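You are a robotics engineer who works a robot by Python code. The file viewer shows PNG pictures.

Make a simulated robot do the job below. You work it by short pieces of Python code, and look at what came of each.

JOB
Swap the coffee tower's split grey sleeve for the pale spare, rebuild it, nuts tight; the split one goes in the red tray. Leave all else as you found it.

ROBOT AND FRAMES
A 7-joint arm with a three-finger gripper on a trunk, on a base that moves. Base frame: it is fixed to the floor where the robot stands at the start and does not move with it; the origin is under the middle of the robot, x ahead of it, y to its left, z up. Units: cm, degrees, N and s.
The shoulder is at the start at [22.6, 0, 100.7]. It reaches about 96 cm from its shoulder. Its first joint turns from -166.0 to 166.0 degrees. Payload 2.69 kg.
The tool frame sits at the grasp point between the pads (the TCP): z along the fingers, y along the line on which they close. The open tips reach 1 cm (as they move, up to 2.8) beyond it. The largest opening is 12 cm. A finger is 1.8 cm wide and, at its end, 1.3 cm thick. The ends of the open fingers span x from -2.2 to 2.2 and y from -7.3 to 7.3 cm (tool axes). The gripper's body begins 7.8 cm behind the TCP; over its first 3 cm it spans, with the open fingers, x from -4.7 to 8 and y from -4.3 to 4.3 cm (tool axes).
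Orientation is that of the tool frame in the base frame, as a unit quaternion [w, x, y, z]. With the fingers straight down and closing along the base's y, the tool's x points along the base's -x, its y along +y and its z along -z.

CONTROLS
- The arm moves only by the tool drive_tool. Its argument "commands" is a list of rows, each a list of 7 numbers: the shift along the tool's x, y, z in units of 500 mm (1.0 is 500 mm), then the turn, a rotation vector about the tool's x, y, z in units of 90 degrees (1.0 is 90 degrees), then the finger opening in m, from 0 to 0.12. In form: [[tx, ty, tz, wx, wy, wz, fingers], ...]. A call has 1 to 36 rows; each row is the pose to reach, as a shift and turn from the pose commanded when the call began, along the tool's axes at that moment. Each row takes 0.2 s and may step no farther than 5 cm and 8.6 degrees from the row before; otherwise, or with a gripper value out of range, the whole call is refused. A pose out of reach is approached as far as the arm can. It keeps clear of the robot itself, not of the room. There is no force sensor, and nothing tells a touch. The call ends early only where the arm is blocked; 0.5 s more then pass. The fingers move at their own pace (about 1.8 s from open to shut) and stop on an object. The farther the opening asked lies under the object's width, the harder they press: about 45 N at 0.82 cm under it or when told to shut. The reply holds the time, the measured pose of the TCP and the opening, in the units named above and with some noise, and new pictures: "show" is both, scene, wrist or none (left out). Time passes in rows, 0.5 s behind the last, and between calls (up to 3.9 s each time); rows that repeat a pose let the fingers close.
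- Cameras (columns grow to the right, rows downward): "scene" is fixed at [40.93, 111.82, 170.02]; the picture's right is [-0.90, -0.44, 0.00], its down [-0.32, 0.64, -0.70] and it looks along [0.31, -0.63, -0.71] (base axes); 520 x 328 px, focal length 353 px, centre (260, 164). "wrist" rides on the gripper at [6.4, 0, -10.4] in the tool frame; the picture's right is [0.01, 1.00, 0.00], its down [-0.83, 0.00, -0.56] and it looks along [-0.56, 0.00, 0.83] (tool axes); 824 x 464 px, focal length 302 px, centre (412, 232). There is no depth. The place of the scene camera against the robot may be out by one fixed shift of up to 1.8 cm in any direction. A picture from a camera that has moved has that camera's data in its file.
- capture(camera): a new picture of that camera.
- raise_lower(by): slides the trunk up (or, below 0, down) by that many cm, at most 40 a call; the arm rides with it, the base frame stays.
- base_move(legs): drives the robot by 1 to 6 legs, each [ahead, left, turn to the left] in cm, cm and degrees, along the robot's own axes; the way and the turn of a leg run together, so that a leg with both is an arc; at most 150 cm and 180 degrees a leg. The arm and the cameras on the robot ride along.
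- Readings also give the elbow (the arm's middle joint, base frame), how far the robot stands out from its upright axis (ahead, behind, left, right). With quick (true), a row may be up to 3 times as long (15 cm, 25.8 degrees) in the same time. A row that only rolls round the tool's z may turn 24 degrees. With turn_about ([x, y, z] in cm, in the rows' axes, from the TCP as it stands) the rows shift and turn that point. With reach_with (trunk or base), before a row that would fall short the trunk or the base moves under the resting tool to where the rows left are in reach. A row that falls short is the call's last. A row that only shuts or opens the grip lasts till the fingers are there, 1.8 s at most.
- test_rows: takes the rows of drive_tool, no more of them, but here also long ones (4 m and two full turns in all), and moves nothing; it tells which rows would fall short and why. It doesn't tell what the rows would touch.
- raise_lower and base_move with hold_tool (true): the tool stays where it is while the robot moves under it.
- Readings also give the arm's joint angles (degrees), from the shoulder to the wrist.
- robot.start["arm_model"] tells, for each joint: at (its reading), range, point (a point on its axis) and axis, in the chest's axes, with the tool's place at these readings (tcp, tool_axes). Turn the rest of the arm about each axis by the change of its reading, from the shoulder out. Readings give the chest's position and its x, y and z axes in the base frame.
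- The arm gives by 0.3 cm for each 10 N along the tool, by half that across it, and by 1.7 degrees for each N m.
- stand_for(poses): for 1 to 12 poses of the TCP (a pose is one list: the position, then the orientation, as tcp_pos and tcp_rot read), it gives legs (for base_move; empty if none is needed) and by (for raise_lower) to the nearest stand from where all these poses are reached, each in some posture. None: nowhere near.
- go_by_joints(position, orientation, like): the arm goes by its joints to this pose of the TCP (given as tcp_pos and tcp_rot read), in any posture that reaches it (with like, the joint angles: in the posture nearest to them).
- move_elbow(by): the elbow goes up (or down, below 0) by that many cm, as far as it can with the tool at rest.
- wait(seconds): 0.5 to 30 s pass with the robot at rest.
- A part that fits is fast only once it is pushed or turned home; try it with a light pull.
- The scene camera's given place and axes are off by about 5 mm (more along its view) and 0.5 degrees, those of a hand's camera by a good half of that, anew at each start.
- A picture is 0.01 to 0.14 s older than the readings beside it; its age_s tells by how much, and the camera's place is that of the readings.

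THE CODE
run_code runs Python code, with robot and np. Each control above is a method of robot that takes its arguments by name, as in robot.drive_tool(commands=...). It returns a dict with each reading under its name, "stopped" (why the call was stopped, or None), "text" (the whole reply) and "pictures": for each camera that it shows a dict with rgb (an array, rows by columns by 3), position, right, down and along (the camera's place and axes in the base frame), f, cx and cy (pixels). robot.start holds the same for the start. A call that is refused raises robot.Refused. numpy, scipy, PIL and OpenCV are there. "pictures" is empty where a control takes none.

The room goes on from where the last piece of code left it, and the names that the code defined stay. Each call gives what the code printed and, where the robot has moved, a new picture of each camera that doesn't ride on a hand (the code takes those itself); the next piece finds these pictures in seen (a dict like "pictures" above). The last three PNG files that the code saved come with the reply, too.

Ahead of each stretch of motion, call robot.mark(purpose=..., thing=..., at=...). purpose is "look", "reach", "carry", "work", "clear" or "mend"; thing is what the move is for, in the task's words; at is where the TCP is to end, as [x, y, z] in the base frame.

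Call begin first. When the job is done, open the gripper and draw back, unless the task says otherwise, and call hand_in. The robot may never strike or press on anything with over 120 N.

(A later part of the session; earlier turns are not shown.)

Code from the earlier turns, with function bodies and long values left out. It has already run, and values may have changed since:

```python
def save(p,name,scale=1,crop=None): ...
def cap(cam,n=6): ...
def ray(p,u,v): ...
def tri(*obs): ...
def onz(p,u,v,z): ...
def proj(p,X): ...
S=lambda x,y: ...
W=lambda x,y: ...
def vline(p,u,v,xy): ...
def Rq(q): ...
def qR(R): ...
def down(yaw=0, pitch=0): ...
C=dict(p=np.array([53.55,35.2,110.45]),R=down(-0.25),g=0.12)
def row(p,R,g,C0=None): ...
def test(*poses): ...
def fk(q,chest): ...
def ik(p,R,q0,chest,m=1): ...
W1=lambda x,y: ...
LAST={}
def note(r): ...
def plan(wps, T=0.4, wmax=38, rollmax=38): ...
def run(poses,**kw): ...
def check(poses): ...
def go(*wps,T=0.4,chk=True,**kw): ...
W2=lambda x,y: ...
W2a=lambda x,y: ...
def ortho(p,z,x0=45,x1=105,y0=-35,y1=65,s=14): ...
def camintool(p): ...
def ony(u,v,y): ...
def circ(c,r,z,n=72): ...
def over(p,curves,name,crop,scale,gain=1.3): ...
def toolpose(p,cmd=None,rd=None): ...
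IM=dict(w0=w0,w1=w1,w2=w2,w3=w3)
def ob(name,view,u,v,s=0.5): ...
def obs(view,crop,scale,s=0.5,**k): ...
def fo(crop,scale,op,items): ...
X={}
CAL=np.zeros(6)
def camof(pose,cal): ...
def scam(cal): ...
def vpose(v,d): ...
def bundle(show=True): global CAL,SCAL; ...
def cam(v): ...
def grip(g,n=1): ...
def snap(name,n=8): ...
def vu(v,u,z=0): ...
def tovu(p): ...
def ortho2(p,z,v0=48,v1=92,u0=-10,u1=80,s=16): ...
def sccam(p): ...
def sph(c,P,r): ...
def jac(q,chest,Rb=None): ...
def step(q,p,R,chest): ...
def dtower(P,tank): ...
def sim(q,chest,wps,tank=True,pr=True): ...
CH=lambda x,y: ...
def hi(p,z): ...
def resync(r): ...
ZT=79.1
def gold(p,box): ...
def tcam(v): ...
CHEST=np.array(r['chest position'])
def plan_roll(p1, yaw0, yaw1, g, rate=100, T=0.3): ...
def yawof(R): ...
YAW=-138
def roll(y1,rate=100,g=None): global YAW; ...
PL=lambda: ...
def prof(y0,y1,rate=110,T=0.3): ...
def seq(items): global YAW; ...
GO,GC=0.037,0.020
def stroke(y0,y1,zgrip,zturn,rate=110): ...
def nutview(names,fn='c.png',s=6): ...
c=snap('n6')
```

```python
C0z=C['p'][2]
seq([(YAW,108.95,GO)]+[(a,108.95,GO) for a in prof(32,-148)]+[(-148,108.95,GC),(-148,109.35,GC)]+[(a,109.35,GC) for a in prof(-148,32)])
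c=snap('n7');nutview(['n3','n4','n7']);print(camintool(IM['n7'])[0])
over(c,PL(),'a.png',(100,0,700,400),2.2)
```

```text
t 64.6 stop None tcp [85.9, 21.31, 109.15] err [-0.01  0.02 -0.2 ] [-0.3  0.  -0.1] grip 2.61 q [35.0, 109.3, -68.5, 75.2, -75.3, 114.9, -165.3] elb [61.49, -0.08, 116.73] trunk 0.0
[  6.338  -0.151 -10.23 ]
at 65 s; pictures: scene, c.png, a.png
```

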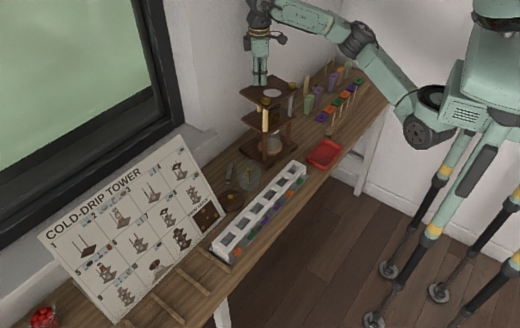

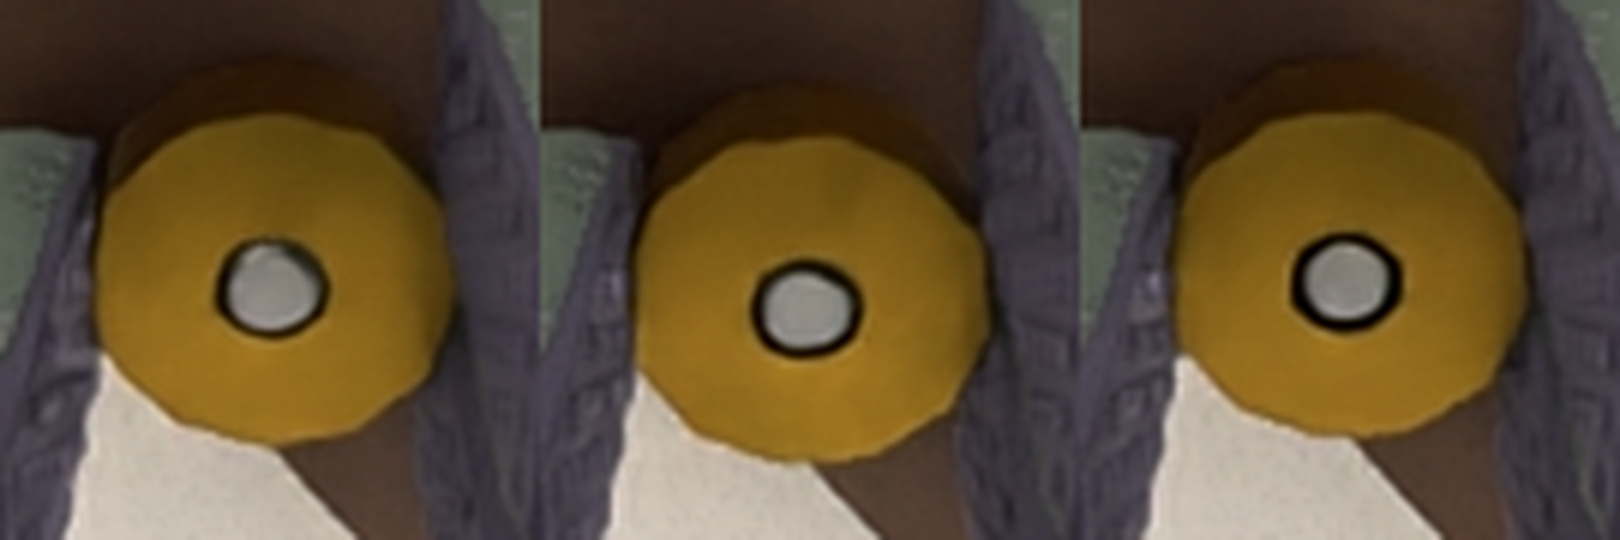

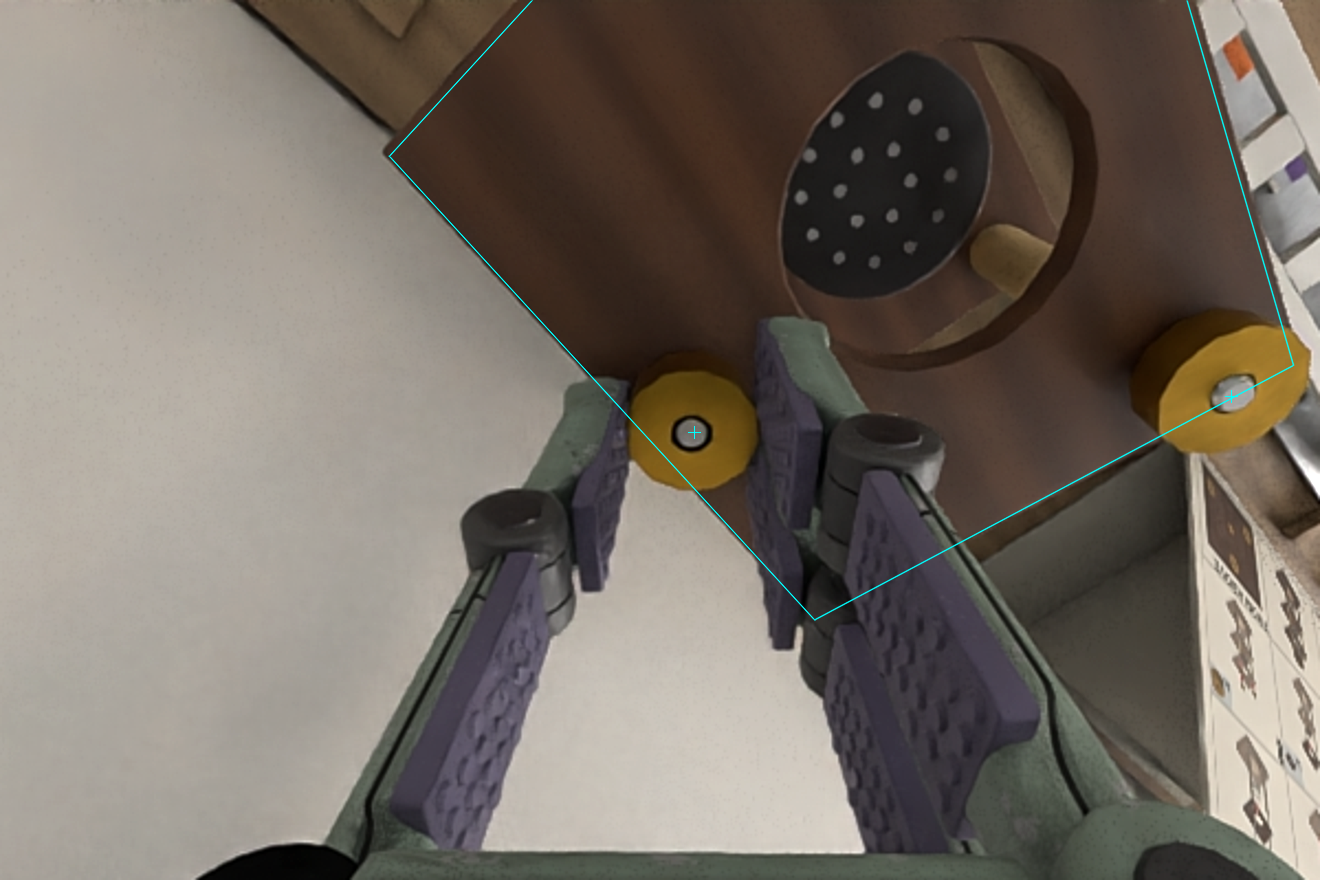

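```python
def zerr():
    p=robot.capture(camera='wrist')['pictures']['wrist']
    return (toolpose(p)[0][2]+LAST['tcp_pos'][2])/2-C['p'][2]
TURN={'B':170+180+180}
k=0
def unscrew(y0,y1,zg,bias=0.42):
    seq([(YAW,zg,GO)]+[(a,zg,GO) for a in prof(YAW,y0)]+[(y0,zg,GC),(y0,zg+bias,GC)])
    seq([(a,zg+bias,GC) for a in prof(y0,y1)])
    return zerr()
names=[]
for k in range(2):
    zg=109.0+.05*k
    seq([(YAW,zg,GO)]+[(a,zg,GO) for a in prof(32,-148)]+[(-148,zg,GC),(-148,zg+.42,GC)]+[(a,zg+.42,GC) for a in prof(-148,32)])
    TURN['B']+=180;e=zerr();snap('m%d'%k);names.append('m%d'%k);print(TURN,e)
    if e>-0.1: break
nutview(['n7']+names)
```

```text
t 70.5 stop None tcp [85.94, 21.33, 109.11] err [ 0.03  0.04 -0.31] [-0.4  0.1  0.2] grip 2.61 q [35.3, 110.7, -70.1, 74.9, -73.8, 113.9, -166.0] elb [61.1, -0.04, 117.5] trunk 0.0
{'B': 710} -0.30612523411647885
t 76.6 stop None tcp [85.9, 21.3, 109.15] err [-0.01  0.01 -0.32] [-0.2  0.4  0.2] grip 2.61 q [35.0, 109.5, -68.6, 74.9, -75.1, 115.1, -165.5] elb [61.23, 0.14, 116.97] trunk 0.0
{'B': 890} -0.3198863149517024
at 77 s; pictures: scene, c.png
```

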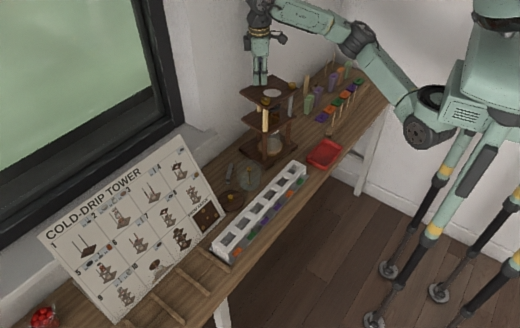

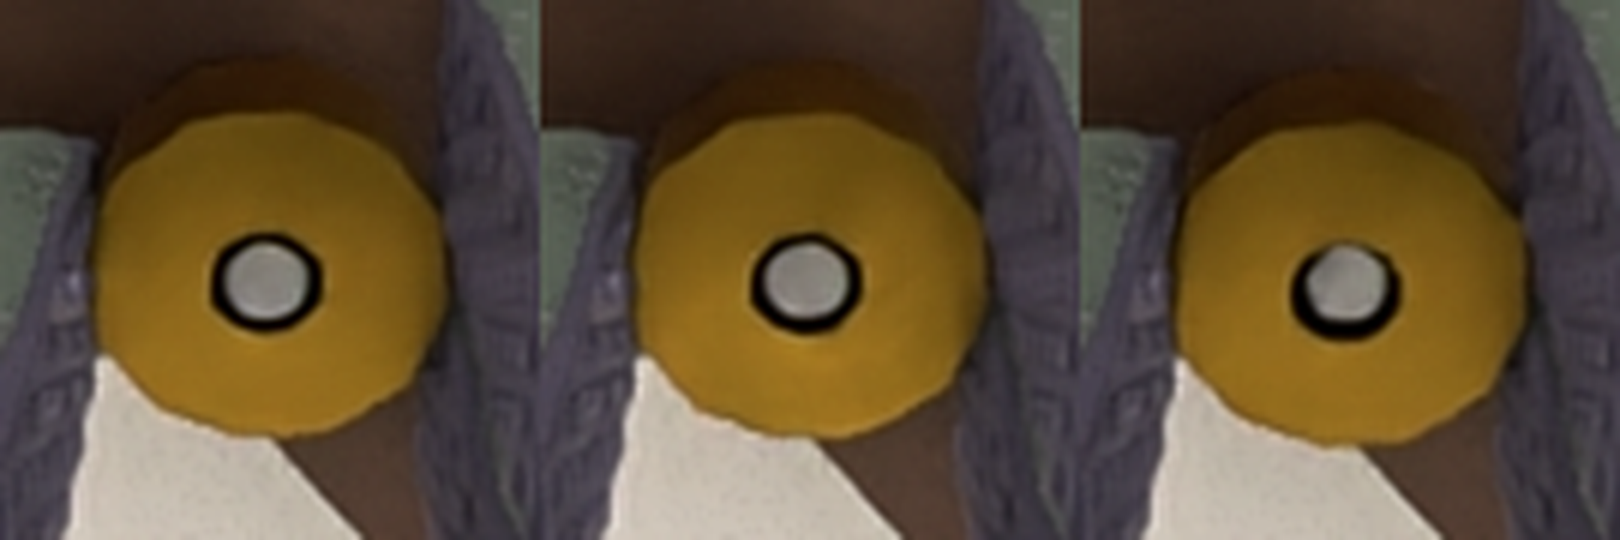

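```python
names=[]
for k in range(2,5):
    zg=109.0+.05*k
    seq([(YAW,zg,GO)]+[(a,zg,GO) for a in prof(32,-148)]+[(-148,zg,GC),(-148,zg+.42,GC)]+[(a,zg+.42,GC) for a in prof(-148,32)])
    TURN['B']+=180;e=zerr();snap('m%d'%k);names.append('m%d'%k);print(TURN,e)
    if e>-0.12: break
nutview((['m1']+names)[-3:])
```

```text
t 82.3 stop None tcp [85.96, 21.29, 109.3] err [ 0.05  0.   -0.22] [0.  0.3 0.2] grip 2.61 q [35.4, 110.4, -69.8, 74.9, -73.8, 113.8, -166.0] elb [61.05, -0.15, 117.24] trunk 0.0
{'B': 1070} -0.29931008375557155
t 88.0 stop None tcp [86.01, 21.35, 109.42] err [ 0.1   0.06 -0.15] [-0.1  0.1  0. ] grip 2.61 q [34.9, 109.4, -68.4, 74.9, -75.3, 115.1, -165.5] elb [61.33, 0.22, 117.12] trunk 0.0
{'B': 1250} -0.21648298605110483
t 94.0 stop None tcp [86.0, 21.34, 109.44] err [ 0.09  0.05 -0.18] [-0.3  0.3 -0.2] grip 2.61 q [35.3, 110.5, -69.7, 74.8, -73.9, 114.2, -165.6] elb [61.08, -0.06, 117.53] trunk 0.0
{'B': 1430} -0.22799246435013742
at 94 s; pictures: scene, c.png
```

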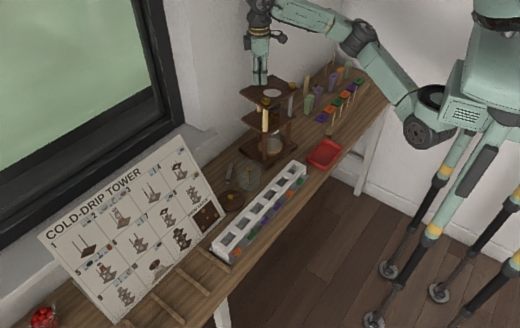

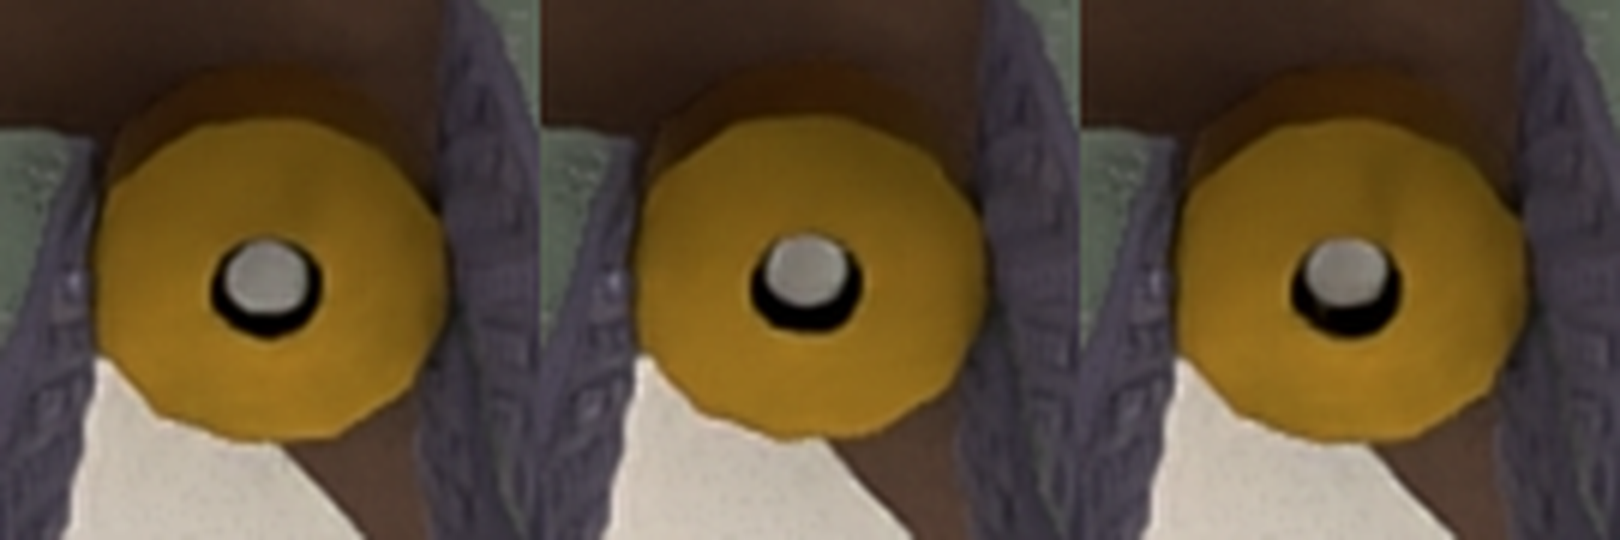

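```python
names=[]
for k in range(5,10):
    zg=108.72+.125*TURN['B']/360
    seq([(YAW,zg,GO)]+[(a,zg,GO) for a in prof(32,-148)]+[(-148,zg,GC),(-148,zg+.45,GC)]+[(a,zg+.45,GC) for a in prof(-148,32)])
    TURN['B']+=180;e=zerr();snap('m%d'%k);names.append('m%d'%k);print(TURN,e)
    if e>-0.1: break
nutview((['m4']+names)[-4:],s=4.5)
```

```text
t 99.7 stop None tcp [85.96, 21.35, 109.7] err [0.05 0.06 0.03] [-0.1 -0.1  0. ] grip 2.61 q [34.8, 109.8, -68.2, 74.4, -75.3, 115.4, -165.7] elb [61.34, 0.3, 117.25] trunk 0.0
{'B': 1610} 0.045898069739280345
at 100 s; pictures: scene, c.png
```

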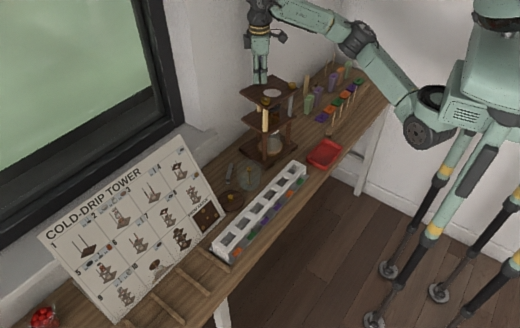

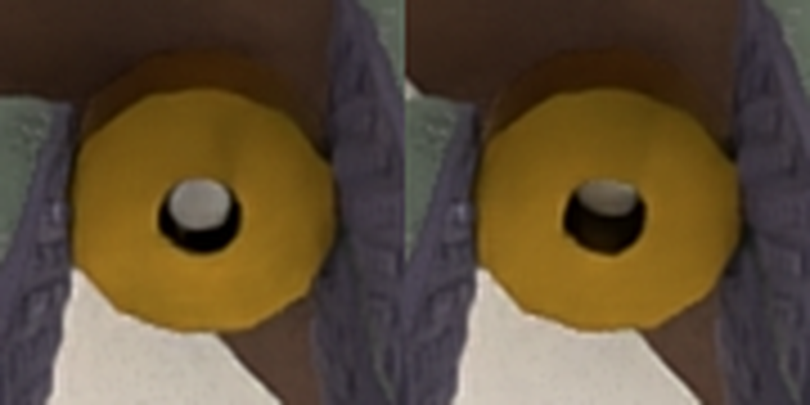

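```python
NP={'B':vu(55.7,3.0),'L':vu(55.7,9.0),'R':vu(55.7,15.0)}
print(tovu(onz(cam('w15'),300/1.8,578/1.8,79.1)),tovu(onz(cam('w15'),0,405/1.8,79.1)))
wp=[dict(p=hi(X['rodB'],111.8),v=4),dict(p=[71,14,111.8],R=down(8),v=22),dict(p=hi(NP['B'],97),R=down(-11.3),v=24),dict(p=hi(NP['B'],85),v=14)]
sim(LAST['joint angles'],CHEST,[(w_['p'],w_.get('R',None) or (down(32) if i==0 else down(-11.3))) for i,w_ in enumerate(wp)],tank=False)
robot.mark(purpose='carry',thing="rear nut",at=list(hi(NP['B'],82.3)))
go(*wp)
c=snap('p1');over(c,[circ(NP[k],1.4,ZT) for k in NP],'a.png',(0,0,824,464),1.8)
```

```text
[ 88.88 -33.1 ] [ 58.34 -33.96]
    [ 85.9  21.3 111.8] q [  35.  113.  -69.   71.  -73.  116. -167.] elb [ 61.   1. 119.] dist 19.3 wall 8.6 err 0.03
    [ 71.   14.  111.8] q [  62.  112.  -57.  103.  -58.  114. -133.] elb [ 50. -10. 119.] dist 21.0 wall 21.8 err 0.0
    [55.2 -8.  97. ] q [ 107.   88.  -59.  128.  -72.  115. -144.] elb [ 25. -18. 104.] dist 26.7 wall 33.0 err 0.0
    [55.2 -8.  85. ] q [ 112.   77.  -75.  134.  -89.  110. -148.] elb [ 22. -17.  96.] dist 31.4 wall 33.0 err 0.0
t 104.1 stop None tcp [55.12, -8.18, 85.18] err [-0.09 -0.21  0.18] [ 0.1 -0.1 -0.1] grip 2.61 q [114.2, 92.3, -81.7, 134.4, -82.5, 94.2, -148.4] elb [20.18, -17.35, 105.59] trunk 0.0
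at 104 s; pictures: scene, a.png
```

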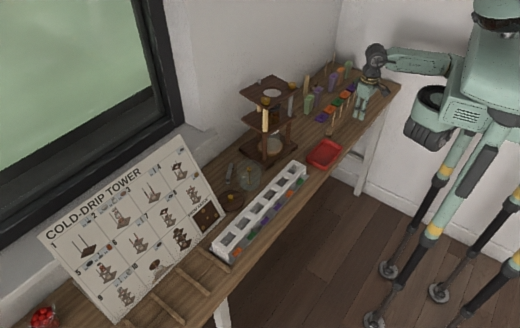

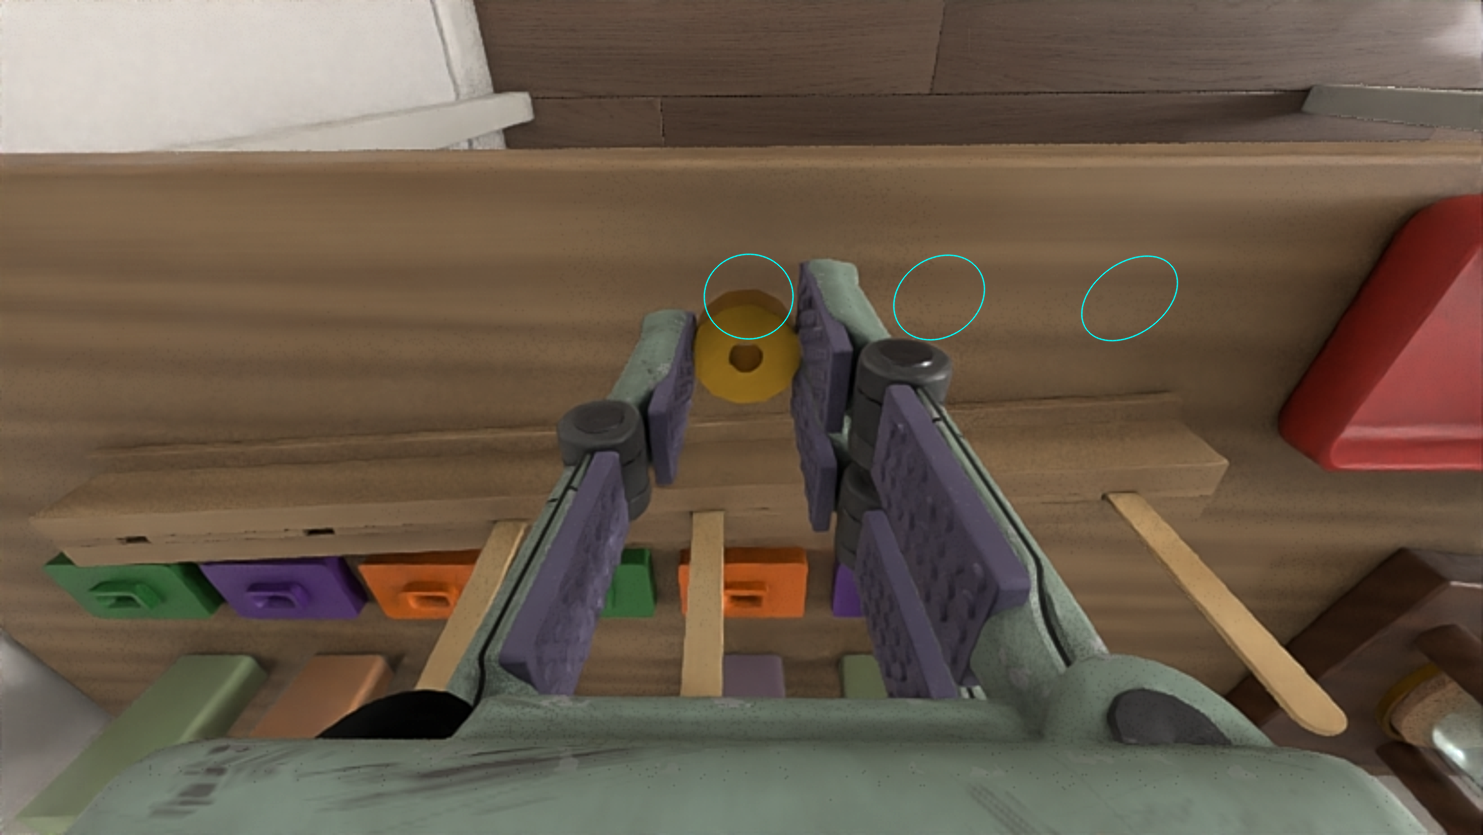

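```python
c=cam('p1')
P,e=tri((c,1120/1.8,497/1.8),(cam('w2'),444/1.8,214/1.8),(cam('w1'),325/1.8,308/1.8));print(P,tovu(P),e)
P,e=tri((c,1325/1.8,720/1.8),(cam('w2'),390/1.8,240/1.8),(cam('w1'),250/1.8,350/1.8));print(P,tovu(P),e)
print('rack front',tovu(onz(c,1170/1.8,394/1.8,79.1)),'edge',tovu(onz(c,1130/1.8,165/1.8,79.1)),tovu(onz(c,1130/1.8,145/1.8,78.9)))
```

```text
[63.27  3.1  81.86] [61.44 15.44] [0.07, 0.11, 0.09]
[63.06  3.11 89.35] [61.23 15.41] [0.06, 0.14, 0.11]
rack front [59.16 17.85] edge [51.8  13.48] [51.33 13.42]
at 104 s; pictures: none, as the robot has not moved
```

```python
go(dict(p=hi(NP['B'],83),v=6),dict(p=hi(NP['B'],82.12),v=2.5))
c=snap('p2');print(camintool(IM['p2'])[0])
robot.mark(purpose='clear',thing="rear nut",at=list(hi(NP['B'],92)))
grip(0.042)
c=snap('p3');nutview(['p1','p2','p3'])
q=LAST['joint angles']
sim(q,CHEST,[(hi(NP['B'],96),down(-11.3)),([66,16,111.5],down(-100)),(hi(X['rodL'],111),down(-190)),(hi(X['rodL'],108.6),down(-280)),(hi(X['rodL'],108.6),down(-170)),(hi(X['rodL'],108.6),down(-60)),(hi(X['rodL'],108.6),down(50))],tank=False)
```

```text
t 105.3 stop None tcp [55.13, -7.98, 82.35] err [-0.08 -0.01  0.23] [-0.  -0.1 -0.2] grip 2.61 q [114.4, 90.6, -86.0, 135.0, -86.8, 92.4, -148.2] elb [20.31, -17.24, 104.38] trunk 0.0
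[  6.504  -0.104 -10.75 ]
t 106.1 stop None tcp [55.22, -7.98, 82.12] err [ 0.01 -0.01  0.  ] [-0.  -0.1 -0.2] grip 4.25 q [114.4, 90.5, -86.2, 135.1, -87.0, 92.2, -148.1] elb [20.51, -17.21, 104.01] trunk 0.0
    [55.2 -8.  96. ] q [ 113.  100.  -67.  128.  -68.  101. -149.] elb [ 21. -16. 111.] dist 31.1 wall 33.0 err 0.0
    [ 66.   16.  111.5] q [ 75. 124. -58. 112. -45. 101. -28.] elb [ 42. -10. 126.] dist 26.8 wall 27.1 err 0.0
    [ 79.4  30.  111. ] q [ 36. 124. -78.  85. -56. 103.  66.] elb [ 58.   3. 125.] dist 22.7 wall 16.7 err 0.02
    [ 79.4  30.  108.6] q [ 37. 124. -80.  88. -55.  99. 157.] elb [ 58.   2. 125.] dist 21.6 wall 16.7 err 0.0
    [ 79.4  30.  108.6] q [ 33. 111. -67.  88. -69. 112.  54.] elb [ 62.   2. 118.] dist 17.3 wall 16.7 err 0.01
    [ 79.4  30.  108.6] q [ 31. 107. -64.  88. -72. 116. -55.] elb [ 63.   2. 116.] dist 15.9 wall 16.7 err 0.0
    [ 79.4  30.  108.6] q [  31.  107.  -64.   88.  -72.  116. -165.] elb [ 63.   2. 116.] dist 15.9 wall 16.7 err 0.0
at 106 s; pictures: scene, c.png
```

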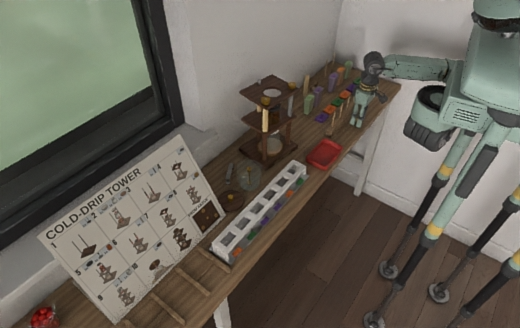

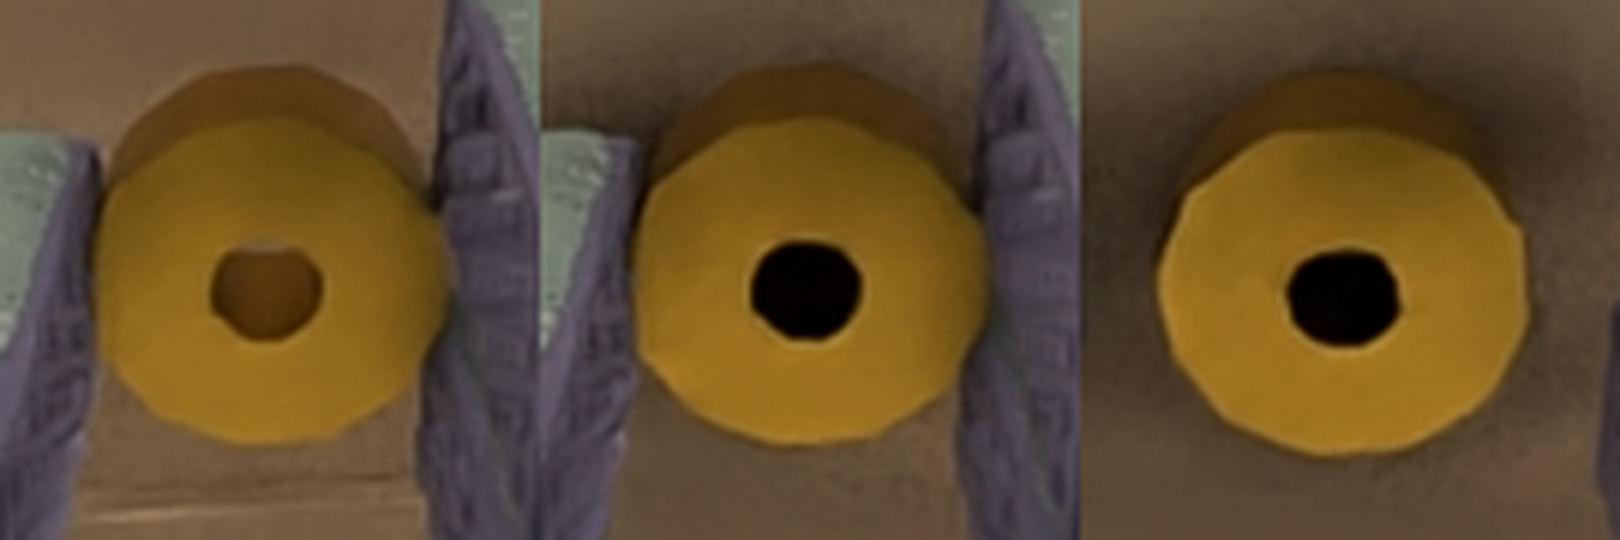

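```python
def rows_of(ps):
    out=[];prev=np.zeros(3)
    for a in ps:
        r_=row(*a);w=np.array(r_[3:6]);n=np.linalg.norm(w)
        if n>1e-6:
            alt=w-4*w/n
            if np.linalg.norm(alt-prev)<np.linalg.norm(w-prev): w=alt
        prev=w;out.append(r_[:3]+[float(x) for x in w]+r_[6:])
    return out
def run(poses,tol=1.0,**kw):
    global YAW
    r=None
    nc=int(np.ceil(len(poses)/36));sz=int(np.ceil(len(poses)/nc))
    for i in range(0,len(poses),sz):
        ps=poses[i:i+sz]
        r=robot.drive_tool(commands=rows_of(ps),**kw)
        for a in ps: YAW+=(yawof(a[1])-YAW+180)%360-180
        C.update(p=np.array(ps[-1][0]),R=ps[-1][1],g=ps[-1][2]);note(r)
        if r['stopped'] or np.linalg.norm(np.array(r['tcp_pos'])-C['p'])>tol: 
            print('OFF PATH');print(r['text']);raise RuntimeError('off path')
    return r
def check(poses):
    st=max(1,int(np.ceil(len(poses)/36)));ps=poses[::-1][::st][::-1]
    return robot.test_rows(commands=rows_of(ps))['text']
YAW=-11.3
robot.mark(purpose='reach',thing="front left nut",at=list(hi(X['rodL'],108.6)))
go(dict(p=hi(NP['B'],85),v=8),dict(p=hi(NP['B'],96),R=down(-45),w=41),dict(p=[66,14,111.3],R=down(-135),w=41),dict(p=hi(X['rodL'],111.3),R=down(-225),w=41),dict(p=hi(X['rodL'],110.3),R=down(-245),w=41))
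c=snap('L0');over(c,PL(),'a.png',(100,0,700,400),2.2);over(c,[X['rodL'],circ(X['rodL'],1.4,106.85)],'b.png',(350,120,480,250),8);print(YAW)
```

```text
t 113.0 stop None tcp [79.44, 29.86, 110.37] err [ 0.04 -0.12  0.07] [-0.1 -0.1  0. ] grip 4.25 q [34.5, 119.9, -74.3, 85.7, -60.3, 105.7, 124.2] elb [59.01, 2.14, 122.21] trunk 0.0
-245.00000000000006
at 113 s; pictures: scene, a.png, b.png
```

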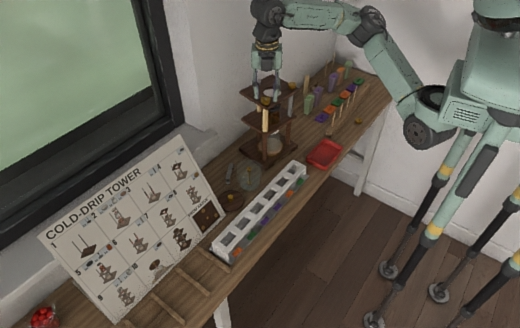

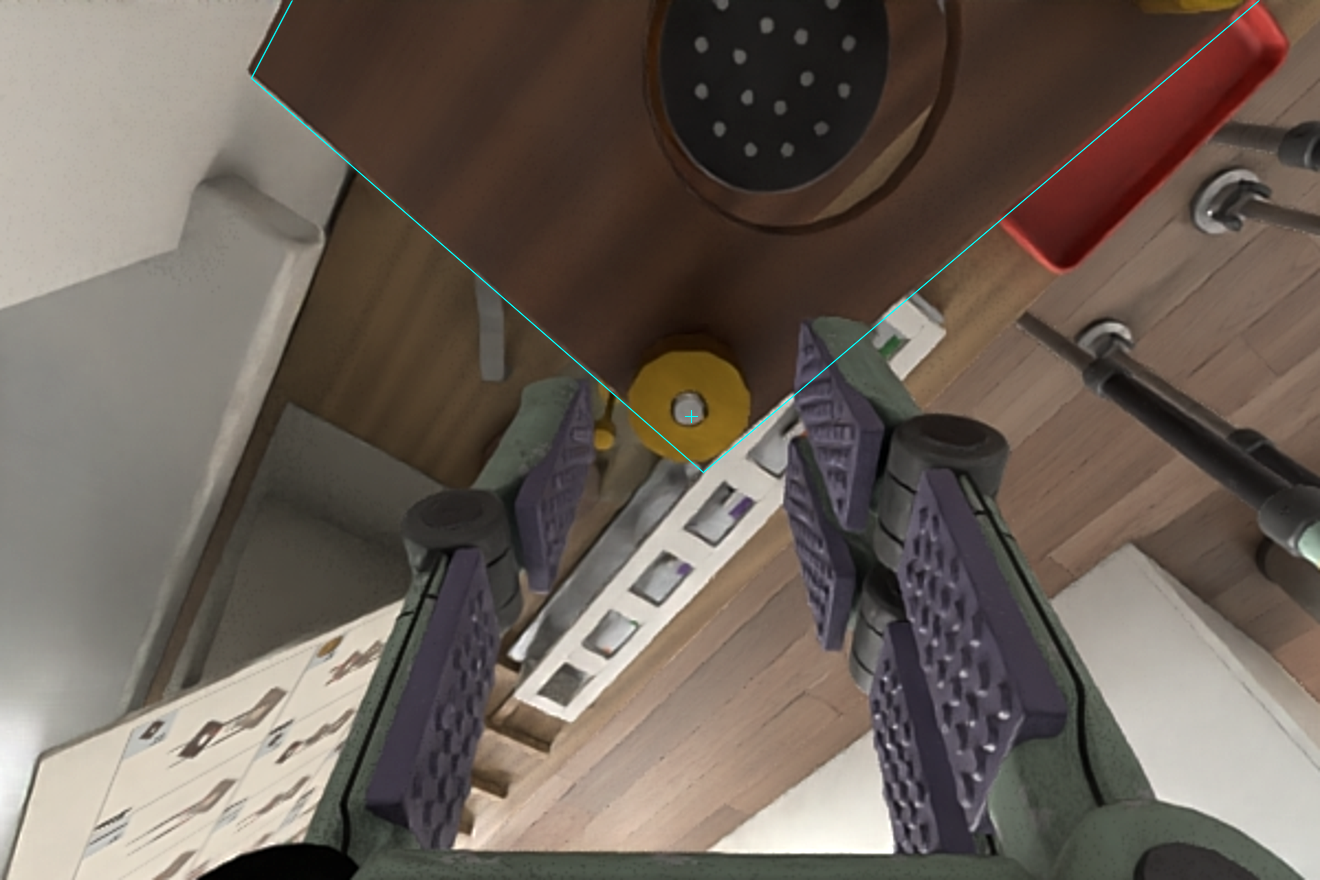

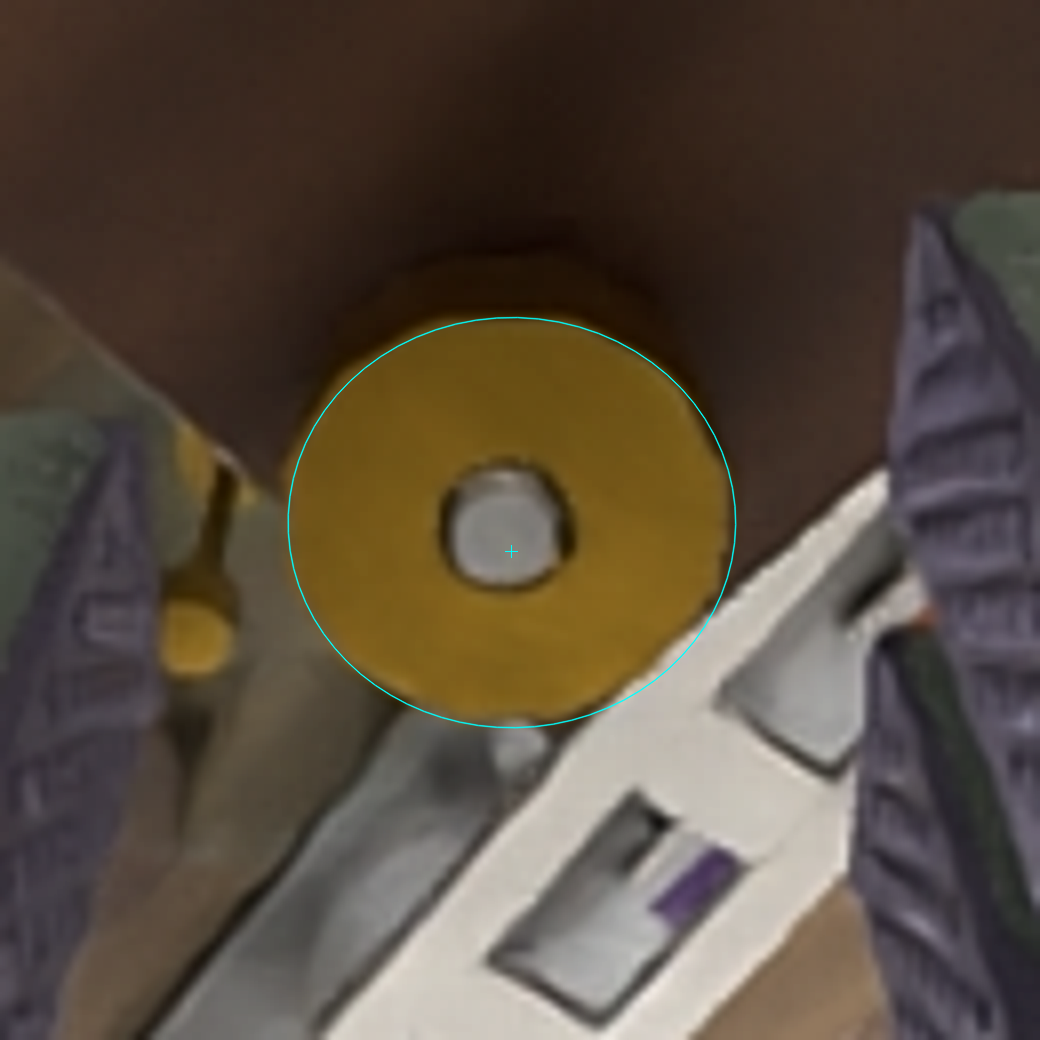

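```python
obs('L0',(350,120),8,.3,rodL=(504,536));obs('L0',(100,0),2.2,.6,pBL=(247,70))
obs('n3',(100,0),2.2,.6,rodL=(1245,398),pBR=(376,152));obs('n2',(100,0),2.2,.6,rodL=(110,62),rodR=(325,637));obs('n1',(100,0),2.2,.6,rodL=(139,387))
bundle(False);print(X['rodL'],X['rodR'],X['rodB'],CAL.round(2))
def run_off(key,ylo,yhi,total=1625):
    TURN[key]=0
    go(dict(p=hi(X['rod'+key],108.62),v=3,g=GO))
    robot.mark(purpose='work',thing={'L':"front left nut",'R':"front right nut"}[key],at=list(hi(X['rod'+key],109.6)))
    first=True
    while TURN[key]<total:
        zg=108.62+.125*TURN[key]/360
        if first: y0=YAW;it=[(y0,zg,GC)];first=False
        else:
            y0=max(ylo,yhi-(total-TURN[key]));it=[(YAW,zg,GO)]+[(a,zg,GO) for a in prof(YAW,y0,115)]+[(y0,zg,GC)]
        last=TURN[key]+yhi-y0>=total-.01
        zt=zg+(.45 if last else 0)
        if last: it+=[(y0,zt,GC)]
        seq(it+[(a,zt,GC) for a in prof(y0,yhi,115)])
        TURN[key]+=yhi-y0+1e-6;e=zerr();print(TURN[key],round(e,2))
        snap(key+'s%d'%round(TURN[key]))
        if abs(LAST['grip_width']-2.62)>.15: raise RuntimeError('grip')
run_off('L',-283,52)
nutview([k for k in IM if k.startswith('Ls')],s=3.5)
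```

```text
big rodL w2 [ 0.2 -0.8]
  big purple w1 [-2.   0.3]
  big bFL sc [0.2 1.8]
  big mFL w5 [1.4 0. ]
  big mFR w5 [-2.  -0.1]
[ 79.43342207  29.95642554 107.08701351] [ 75.4192725   18.64357107 107.10361858] [ 85.9338463   21.26030502 107.06247765] [-0.05 -0.05  0.08  0.23 -0.06  0.03]
t 114.3 stop None tcp [79.46, 29.84, 108.66] err [ 0.03 -0.12  0.04] [-0.2 -0.1  0. ] grip 3.66 q [35.0, 118.8, -75.2, 87.7, -61.1, 104.1, 124.7] elb [59.54, 1.55, 121.59] trunk 0.0
t 118.7 stop None tcp [79.52, 29.88, 108.77] err [ 0.09 -0.08  0.15] [0.  0.  0.2] grip 2.64 q [31.4, 109.4, -66.1, 87.5, -70.0, 113.3, -168.1] elb [62.15, 2.06, 117.1] trunk 0.0
297.00000100000005 0.11
t 127.2 stop None tcp [79.4, 29.74, 108.95] err [-0.03 -0.22  0.23] [-0.   0.4  0.1] grip 2.57 q [31.3, 109.7, -66.1, 87.0, -69.5, 113.6, -168.3] elb [61.94, 2.17, 117.25] trunk 0.0
632.000002 0.26
t 135.7 stop None tcp [79.54, 29.94, 109.15] err [ 0.11 -0.02  0.31] [ 0.2 -0.2  0.1] grip 2.64 q [31.2, 109.2, -65.4, 87.1, -70.2, 114.0, -168.1] elb [62.15, 2.08, 116.7] trunk 0.0
967.000003 0.24
t 144.0 stop None tcp [79.39, 29.87, 109.2] err [-0.04 -0.09  0.24] [0.  0.3 0.3] grip 2.58 q [31.5, 110.4, -66.8, 86.9, -68.9, 113.0, -168.7] elb [62.11, 2.1, 117.54] trunk 0.0
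1302.000004 0.15
t 152.3 stop None tcp [79.28, 29.85, 109.67] err [-0.15 -0.11  0.15] [0.1 0.3 0.2] grip 2.58 q [31.0, 110.1, -65.8, 86.2, -69.4, 114.1, -168.5] elb [62.13, 2.34, 117.46] trunk 0.0
1625.0000009999999 0.12
at 152 s; pictures: scene, c.png
```

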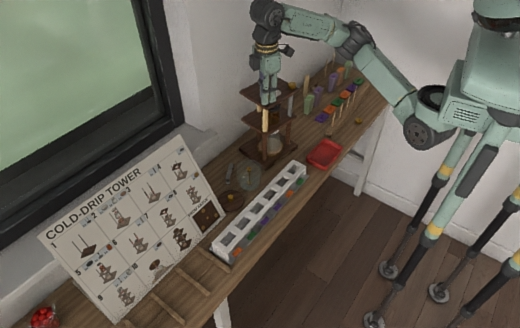

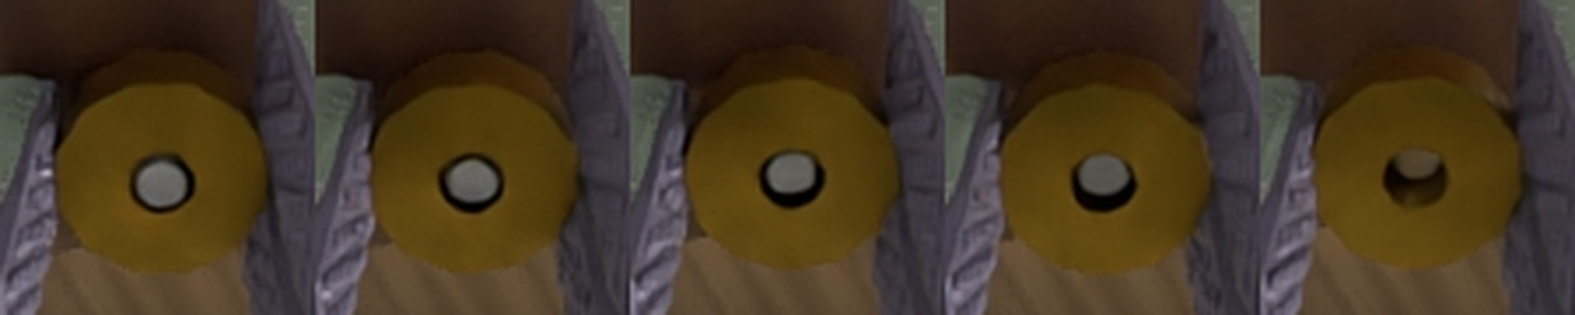

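```python
def put_nut(key,name,via):
    robot.mark(purpose='carry',thing=name,at=list(hi(NP[key],82.2)))
    go(dict(p=hi(C['p'],111.8),v=4),dict(p=via,R=down((YAW-11.3)/2),v=22),dict(p=hi(NP[key],97),R=down(-11.3),v=24),dict(p=hi(NP[key],84),v=15),dict(p=hi(NP[key],82.15),v=3))
    snap('pd'+key);print(round(zerr(),2))
    robot.mark(purpose='clear',thing=name,at=list(hi(NP[key],92)))
    grip(0.042);snap('pe'+key)
put_nut('L',"front left nut",[68,19,111.5])
save(IM['peL'],'a.png',1.5)
q=LAST['joint angles']
sim(q,CHEST,[(hi(NP['L'],96),down(-45)),([65,9,111.3],down(-135)),(hi(X['rodR'],111),down(-225)),(hi(X['rodR'],108.6),down(-300)),(hi(X['rodR'],108.6),down(-170)),(hi(X['rodR'],108.6),down(-60)),(hi(X['rodR'],108.6),down(40))],tank=False)
```

```text
t 157.2 stop None tcp [56.43, -2.38, 82.34] err [ 0.05 -0.29  0.19] [-0.  -0.1  0. ] grip 2.58 q [108.3, 93.2, -86.9, 140.5, -85.7, 89.4, -137.1] elb [23.89, -18.31, 105.87] trunk 0.0
0.15
t 158.0 stop None tcp [56.42, -2.34, 82.3] err [ 0.04 -0.25  0.15] [ 0.   0.  -0.3] grip 4.26 q [108.3, 93.2, -87.0, 140.5, -85.7, 89.4, -136.5] elb [23.89, -18.31, 105.87] trunk 0.0
    [56.4 -2.1 96. ] q [ 110.  105.  -67.  134.  -63.   96. -107.] elb [ 24. -16. 114.] dist 25.7 wall 33.0 err 0.0
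    [ 65.    9.  111.3] q [ 87. 124. -58. 112. -45. 101.  -5.] elb [ 37. -11. 126.] dist 27.4 wall 26.7 err 0.0
    [ 75.4  18.6 111. ] q [ 58. 124. -71.  96. -53. 102.  94.] elb [ 50.  -6. 125.] dist 25.7 wall 18.4 err 0.01
    [ 75.4  18.6 108.6] q [ 59. 124. -73. 100. -53.  98. 169.] elb [ 50.  -6. 125.] dist 23.9 wall 18.4 err 0.0
    [ 75.4  18.6 108.6] q [ 50. 106. -60. 100. -67. 116.  49.] elb [ 56.  -7. 115.] dist 21.1 wall 18.4 err 0.01
    [ 75.4  18.6 108.6] q [ 50. 106. -60. 100. -67. 116. -61.] elb [ 56.  -7. 115.] dist 21.1 wall 18.4 err 0.0
    [ 75.4  18.6 108.6] q [  50.  106.  -60.  100.  -67.  116. -161.] elb [ 56.  -7. 115.] dist 21.1 wall 18.4 err 0.0
at 158 s; pictures: scene, a.png
```

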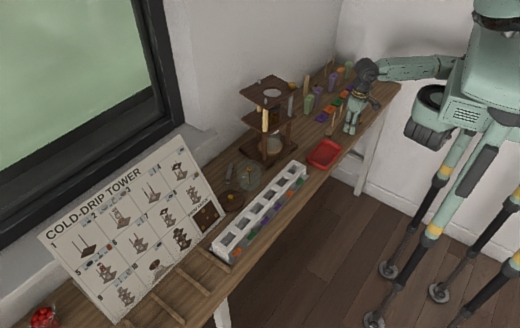

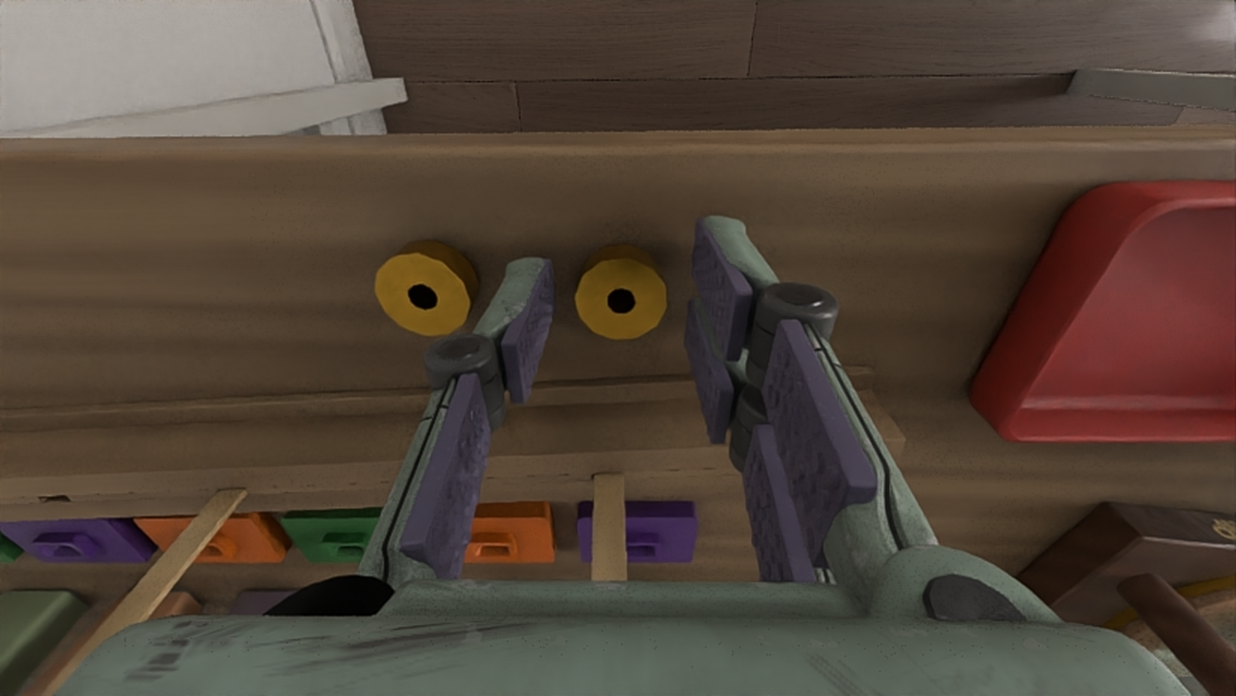

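```python
NP['R']=vu(55.9,-3.0)
robot.mark(purpose='reach',thing="front right nut",at=list(hi(X['rodR'],108.6)))
go(dict(p=hi(NP['L'],85),v=8),dict(p=hi(NP['L'],96),R=down(-45),w=41),dict(p=[65,9,111.3],R=down(-140),w=41),dict(p=hi(X['rodR'],111.3),R=down(-230),w=41),dict(p=hi(X['rodR'],110.3),R=down(-252),w=41))
c=snap('R0');over(c,PL(),'a.png',(100,0,700,400),2.2);over(c,[X['rodR'],circ(X['rodR'],1.4,106.85)],'b.png',(350,120,480,250),8);print(YAW)
```

```text
t 165.3 stop None tcp [75.36, 18.58, 110.48] err [-0.06 -0.06  0.18] [ 0.1  0.1 -0.2] grip 4.26 q [54.9, 118.7, -67.3, 97.2, -57.2, 106.0, 124.7] elb [52.27, -6.83, 122.3] trunk 0.0
-252.00000000000003
at 165 s; pictures: scene, a.png, b.png
```

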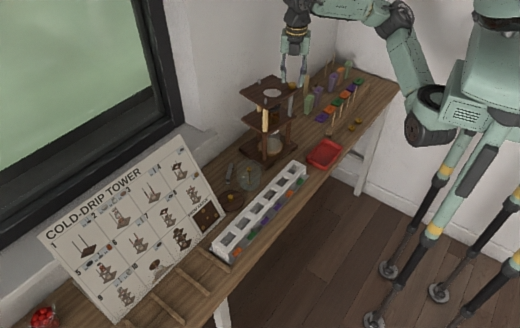

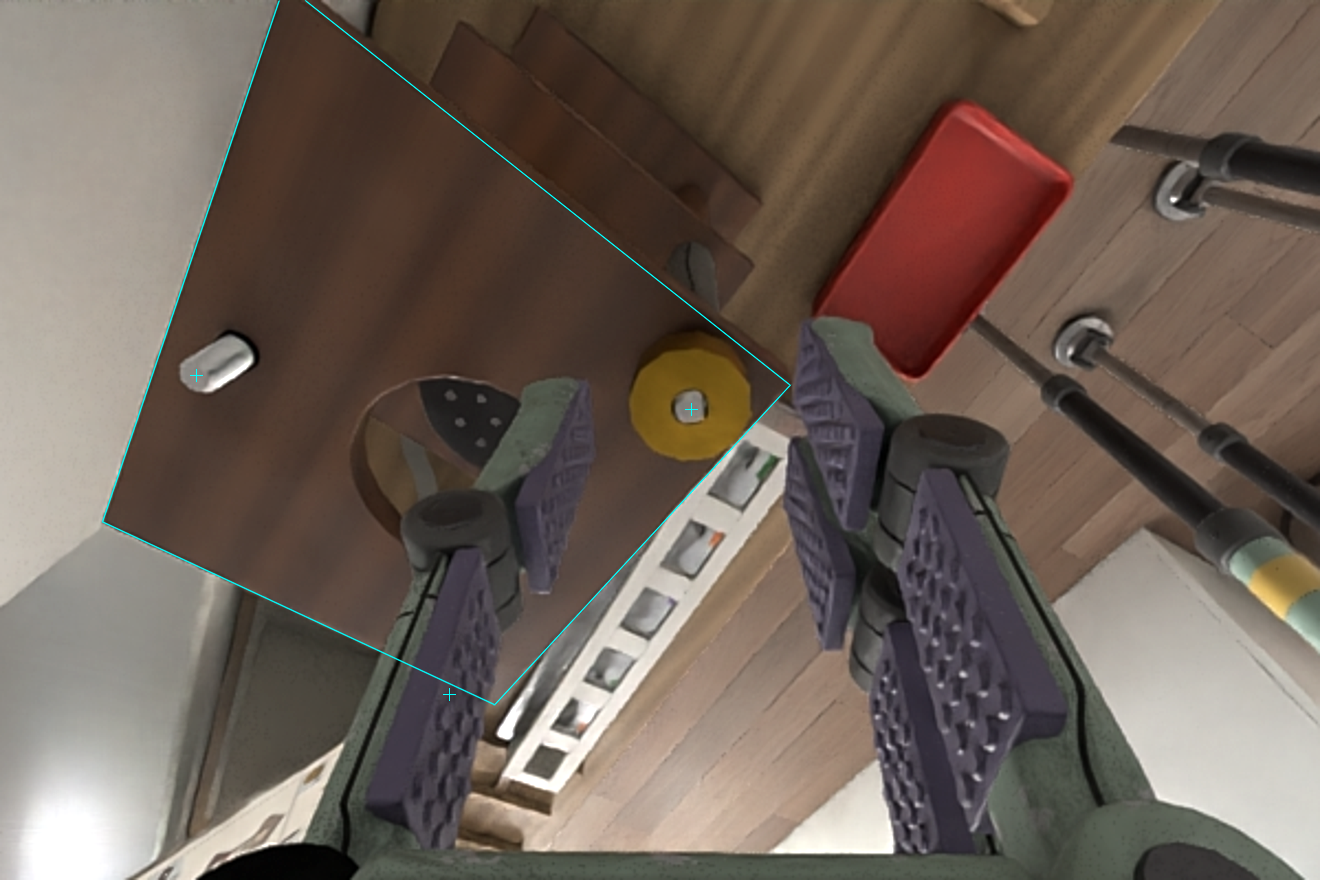

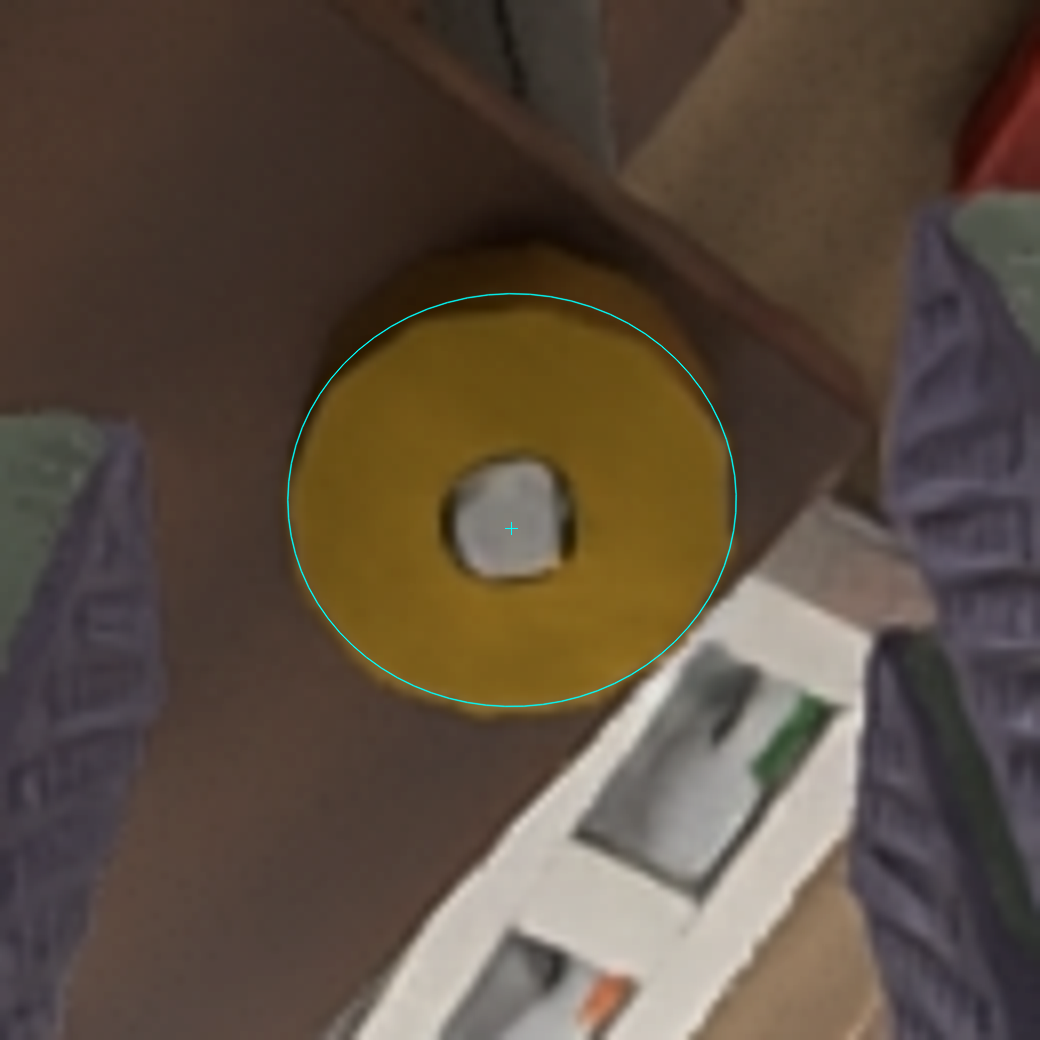

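```python
obs('R0',(350,120),8,.3,rodR=(506,526));obs('R0',(100,0),2.2,.6,pBL=(102,522),rodB=(195,377),pFR=(790,384))
run_off('R',-290,45)
nutview([k for k in IM if k.startswith('Rs')],s=3.5)
```

```text
t 166.5 stop None tcp [75.38, 18.59, 108.78] err [-0.04 -0.05  0.16] [ 0.1  0.1 -0.2] grip 3.72 q [55.4, 117.7, -68.3, 99.4, -58.0, 104.3, 125.3] elb [52.33, -7.02, 121.68] trunk 0.0
t 170.8 stop None tcp [75.53, 18.54, 108.9] err [ 0.11 -0.1   0.28] [-0.2 -0.2 -0.1] grip 2.62 q [51.0, 109.2, -61.9, 99.2, -64.8, 112.8, -167.2] elb [55.39, -7.39, 117.05] trunk 0.0
297.000001 0.2
t 179.2 stop None tcp [75.37, 18.58, 108.94] err [-0.05 -0.06  0.22] [ 0.   0.3 -0.1] grip 2.6 q [51.4, 110.0, -62.4, 98.9, -63.8, 112.2, -167.7] elb [55.21, -7.58, 117.34] trunk 0.0
632.000002 0.17
t 187.6 stop None tcp [75.45, 18.54, 109.03] err [ 0.03 -0.1   0.19] [-0.1 -0.1  0.2] grip 2.66 q [50.4, 108.3, -60.8, 99.0, -65.5, 114.1, -167.0] elb [55.69, -7.18, 116.67] trunk 0.0
967.000003 0.19
t 195.9 stop None tcp [75.41, 18.59, 109.15] err [-0.01 -0.05  0.19] [-0.1  0.1  0.2] grip 2.61 q [50.6, 108.9, -61.3, 98.8, -64.8, 113.7, -167.2] elb [55.33, -7.15, 117.11] trunk 0.0
1302.000004 0.19
t 204.2 stop None tcp [75.51, 18.6, 109.75] err [ 0.09 -0.04  0.23] [-0.   0.1 -0.1] grip 2.61 q [50.7, 109.5, -61.4, 98.2, -64.4, 113.5, -167.3] elb [55.3, -7.04, 117.46] trunk 0.0
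1625.0000009999999 0.12
at 204 s; pictures: scene, c.png
```

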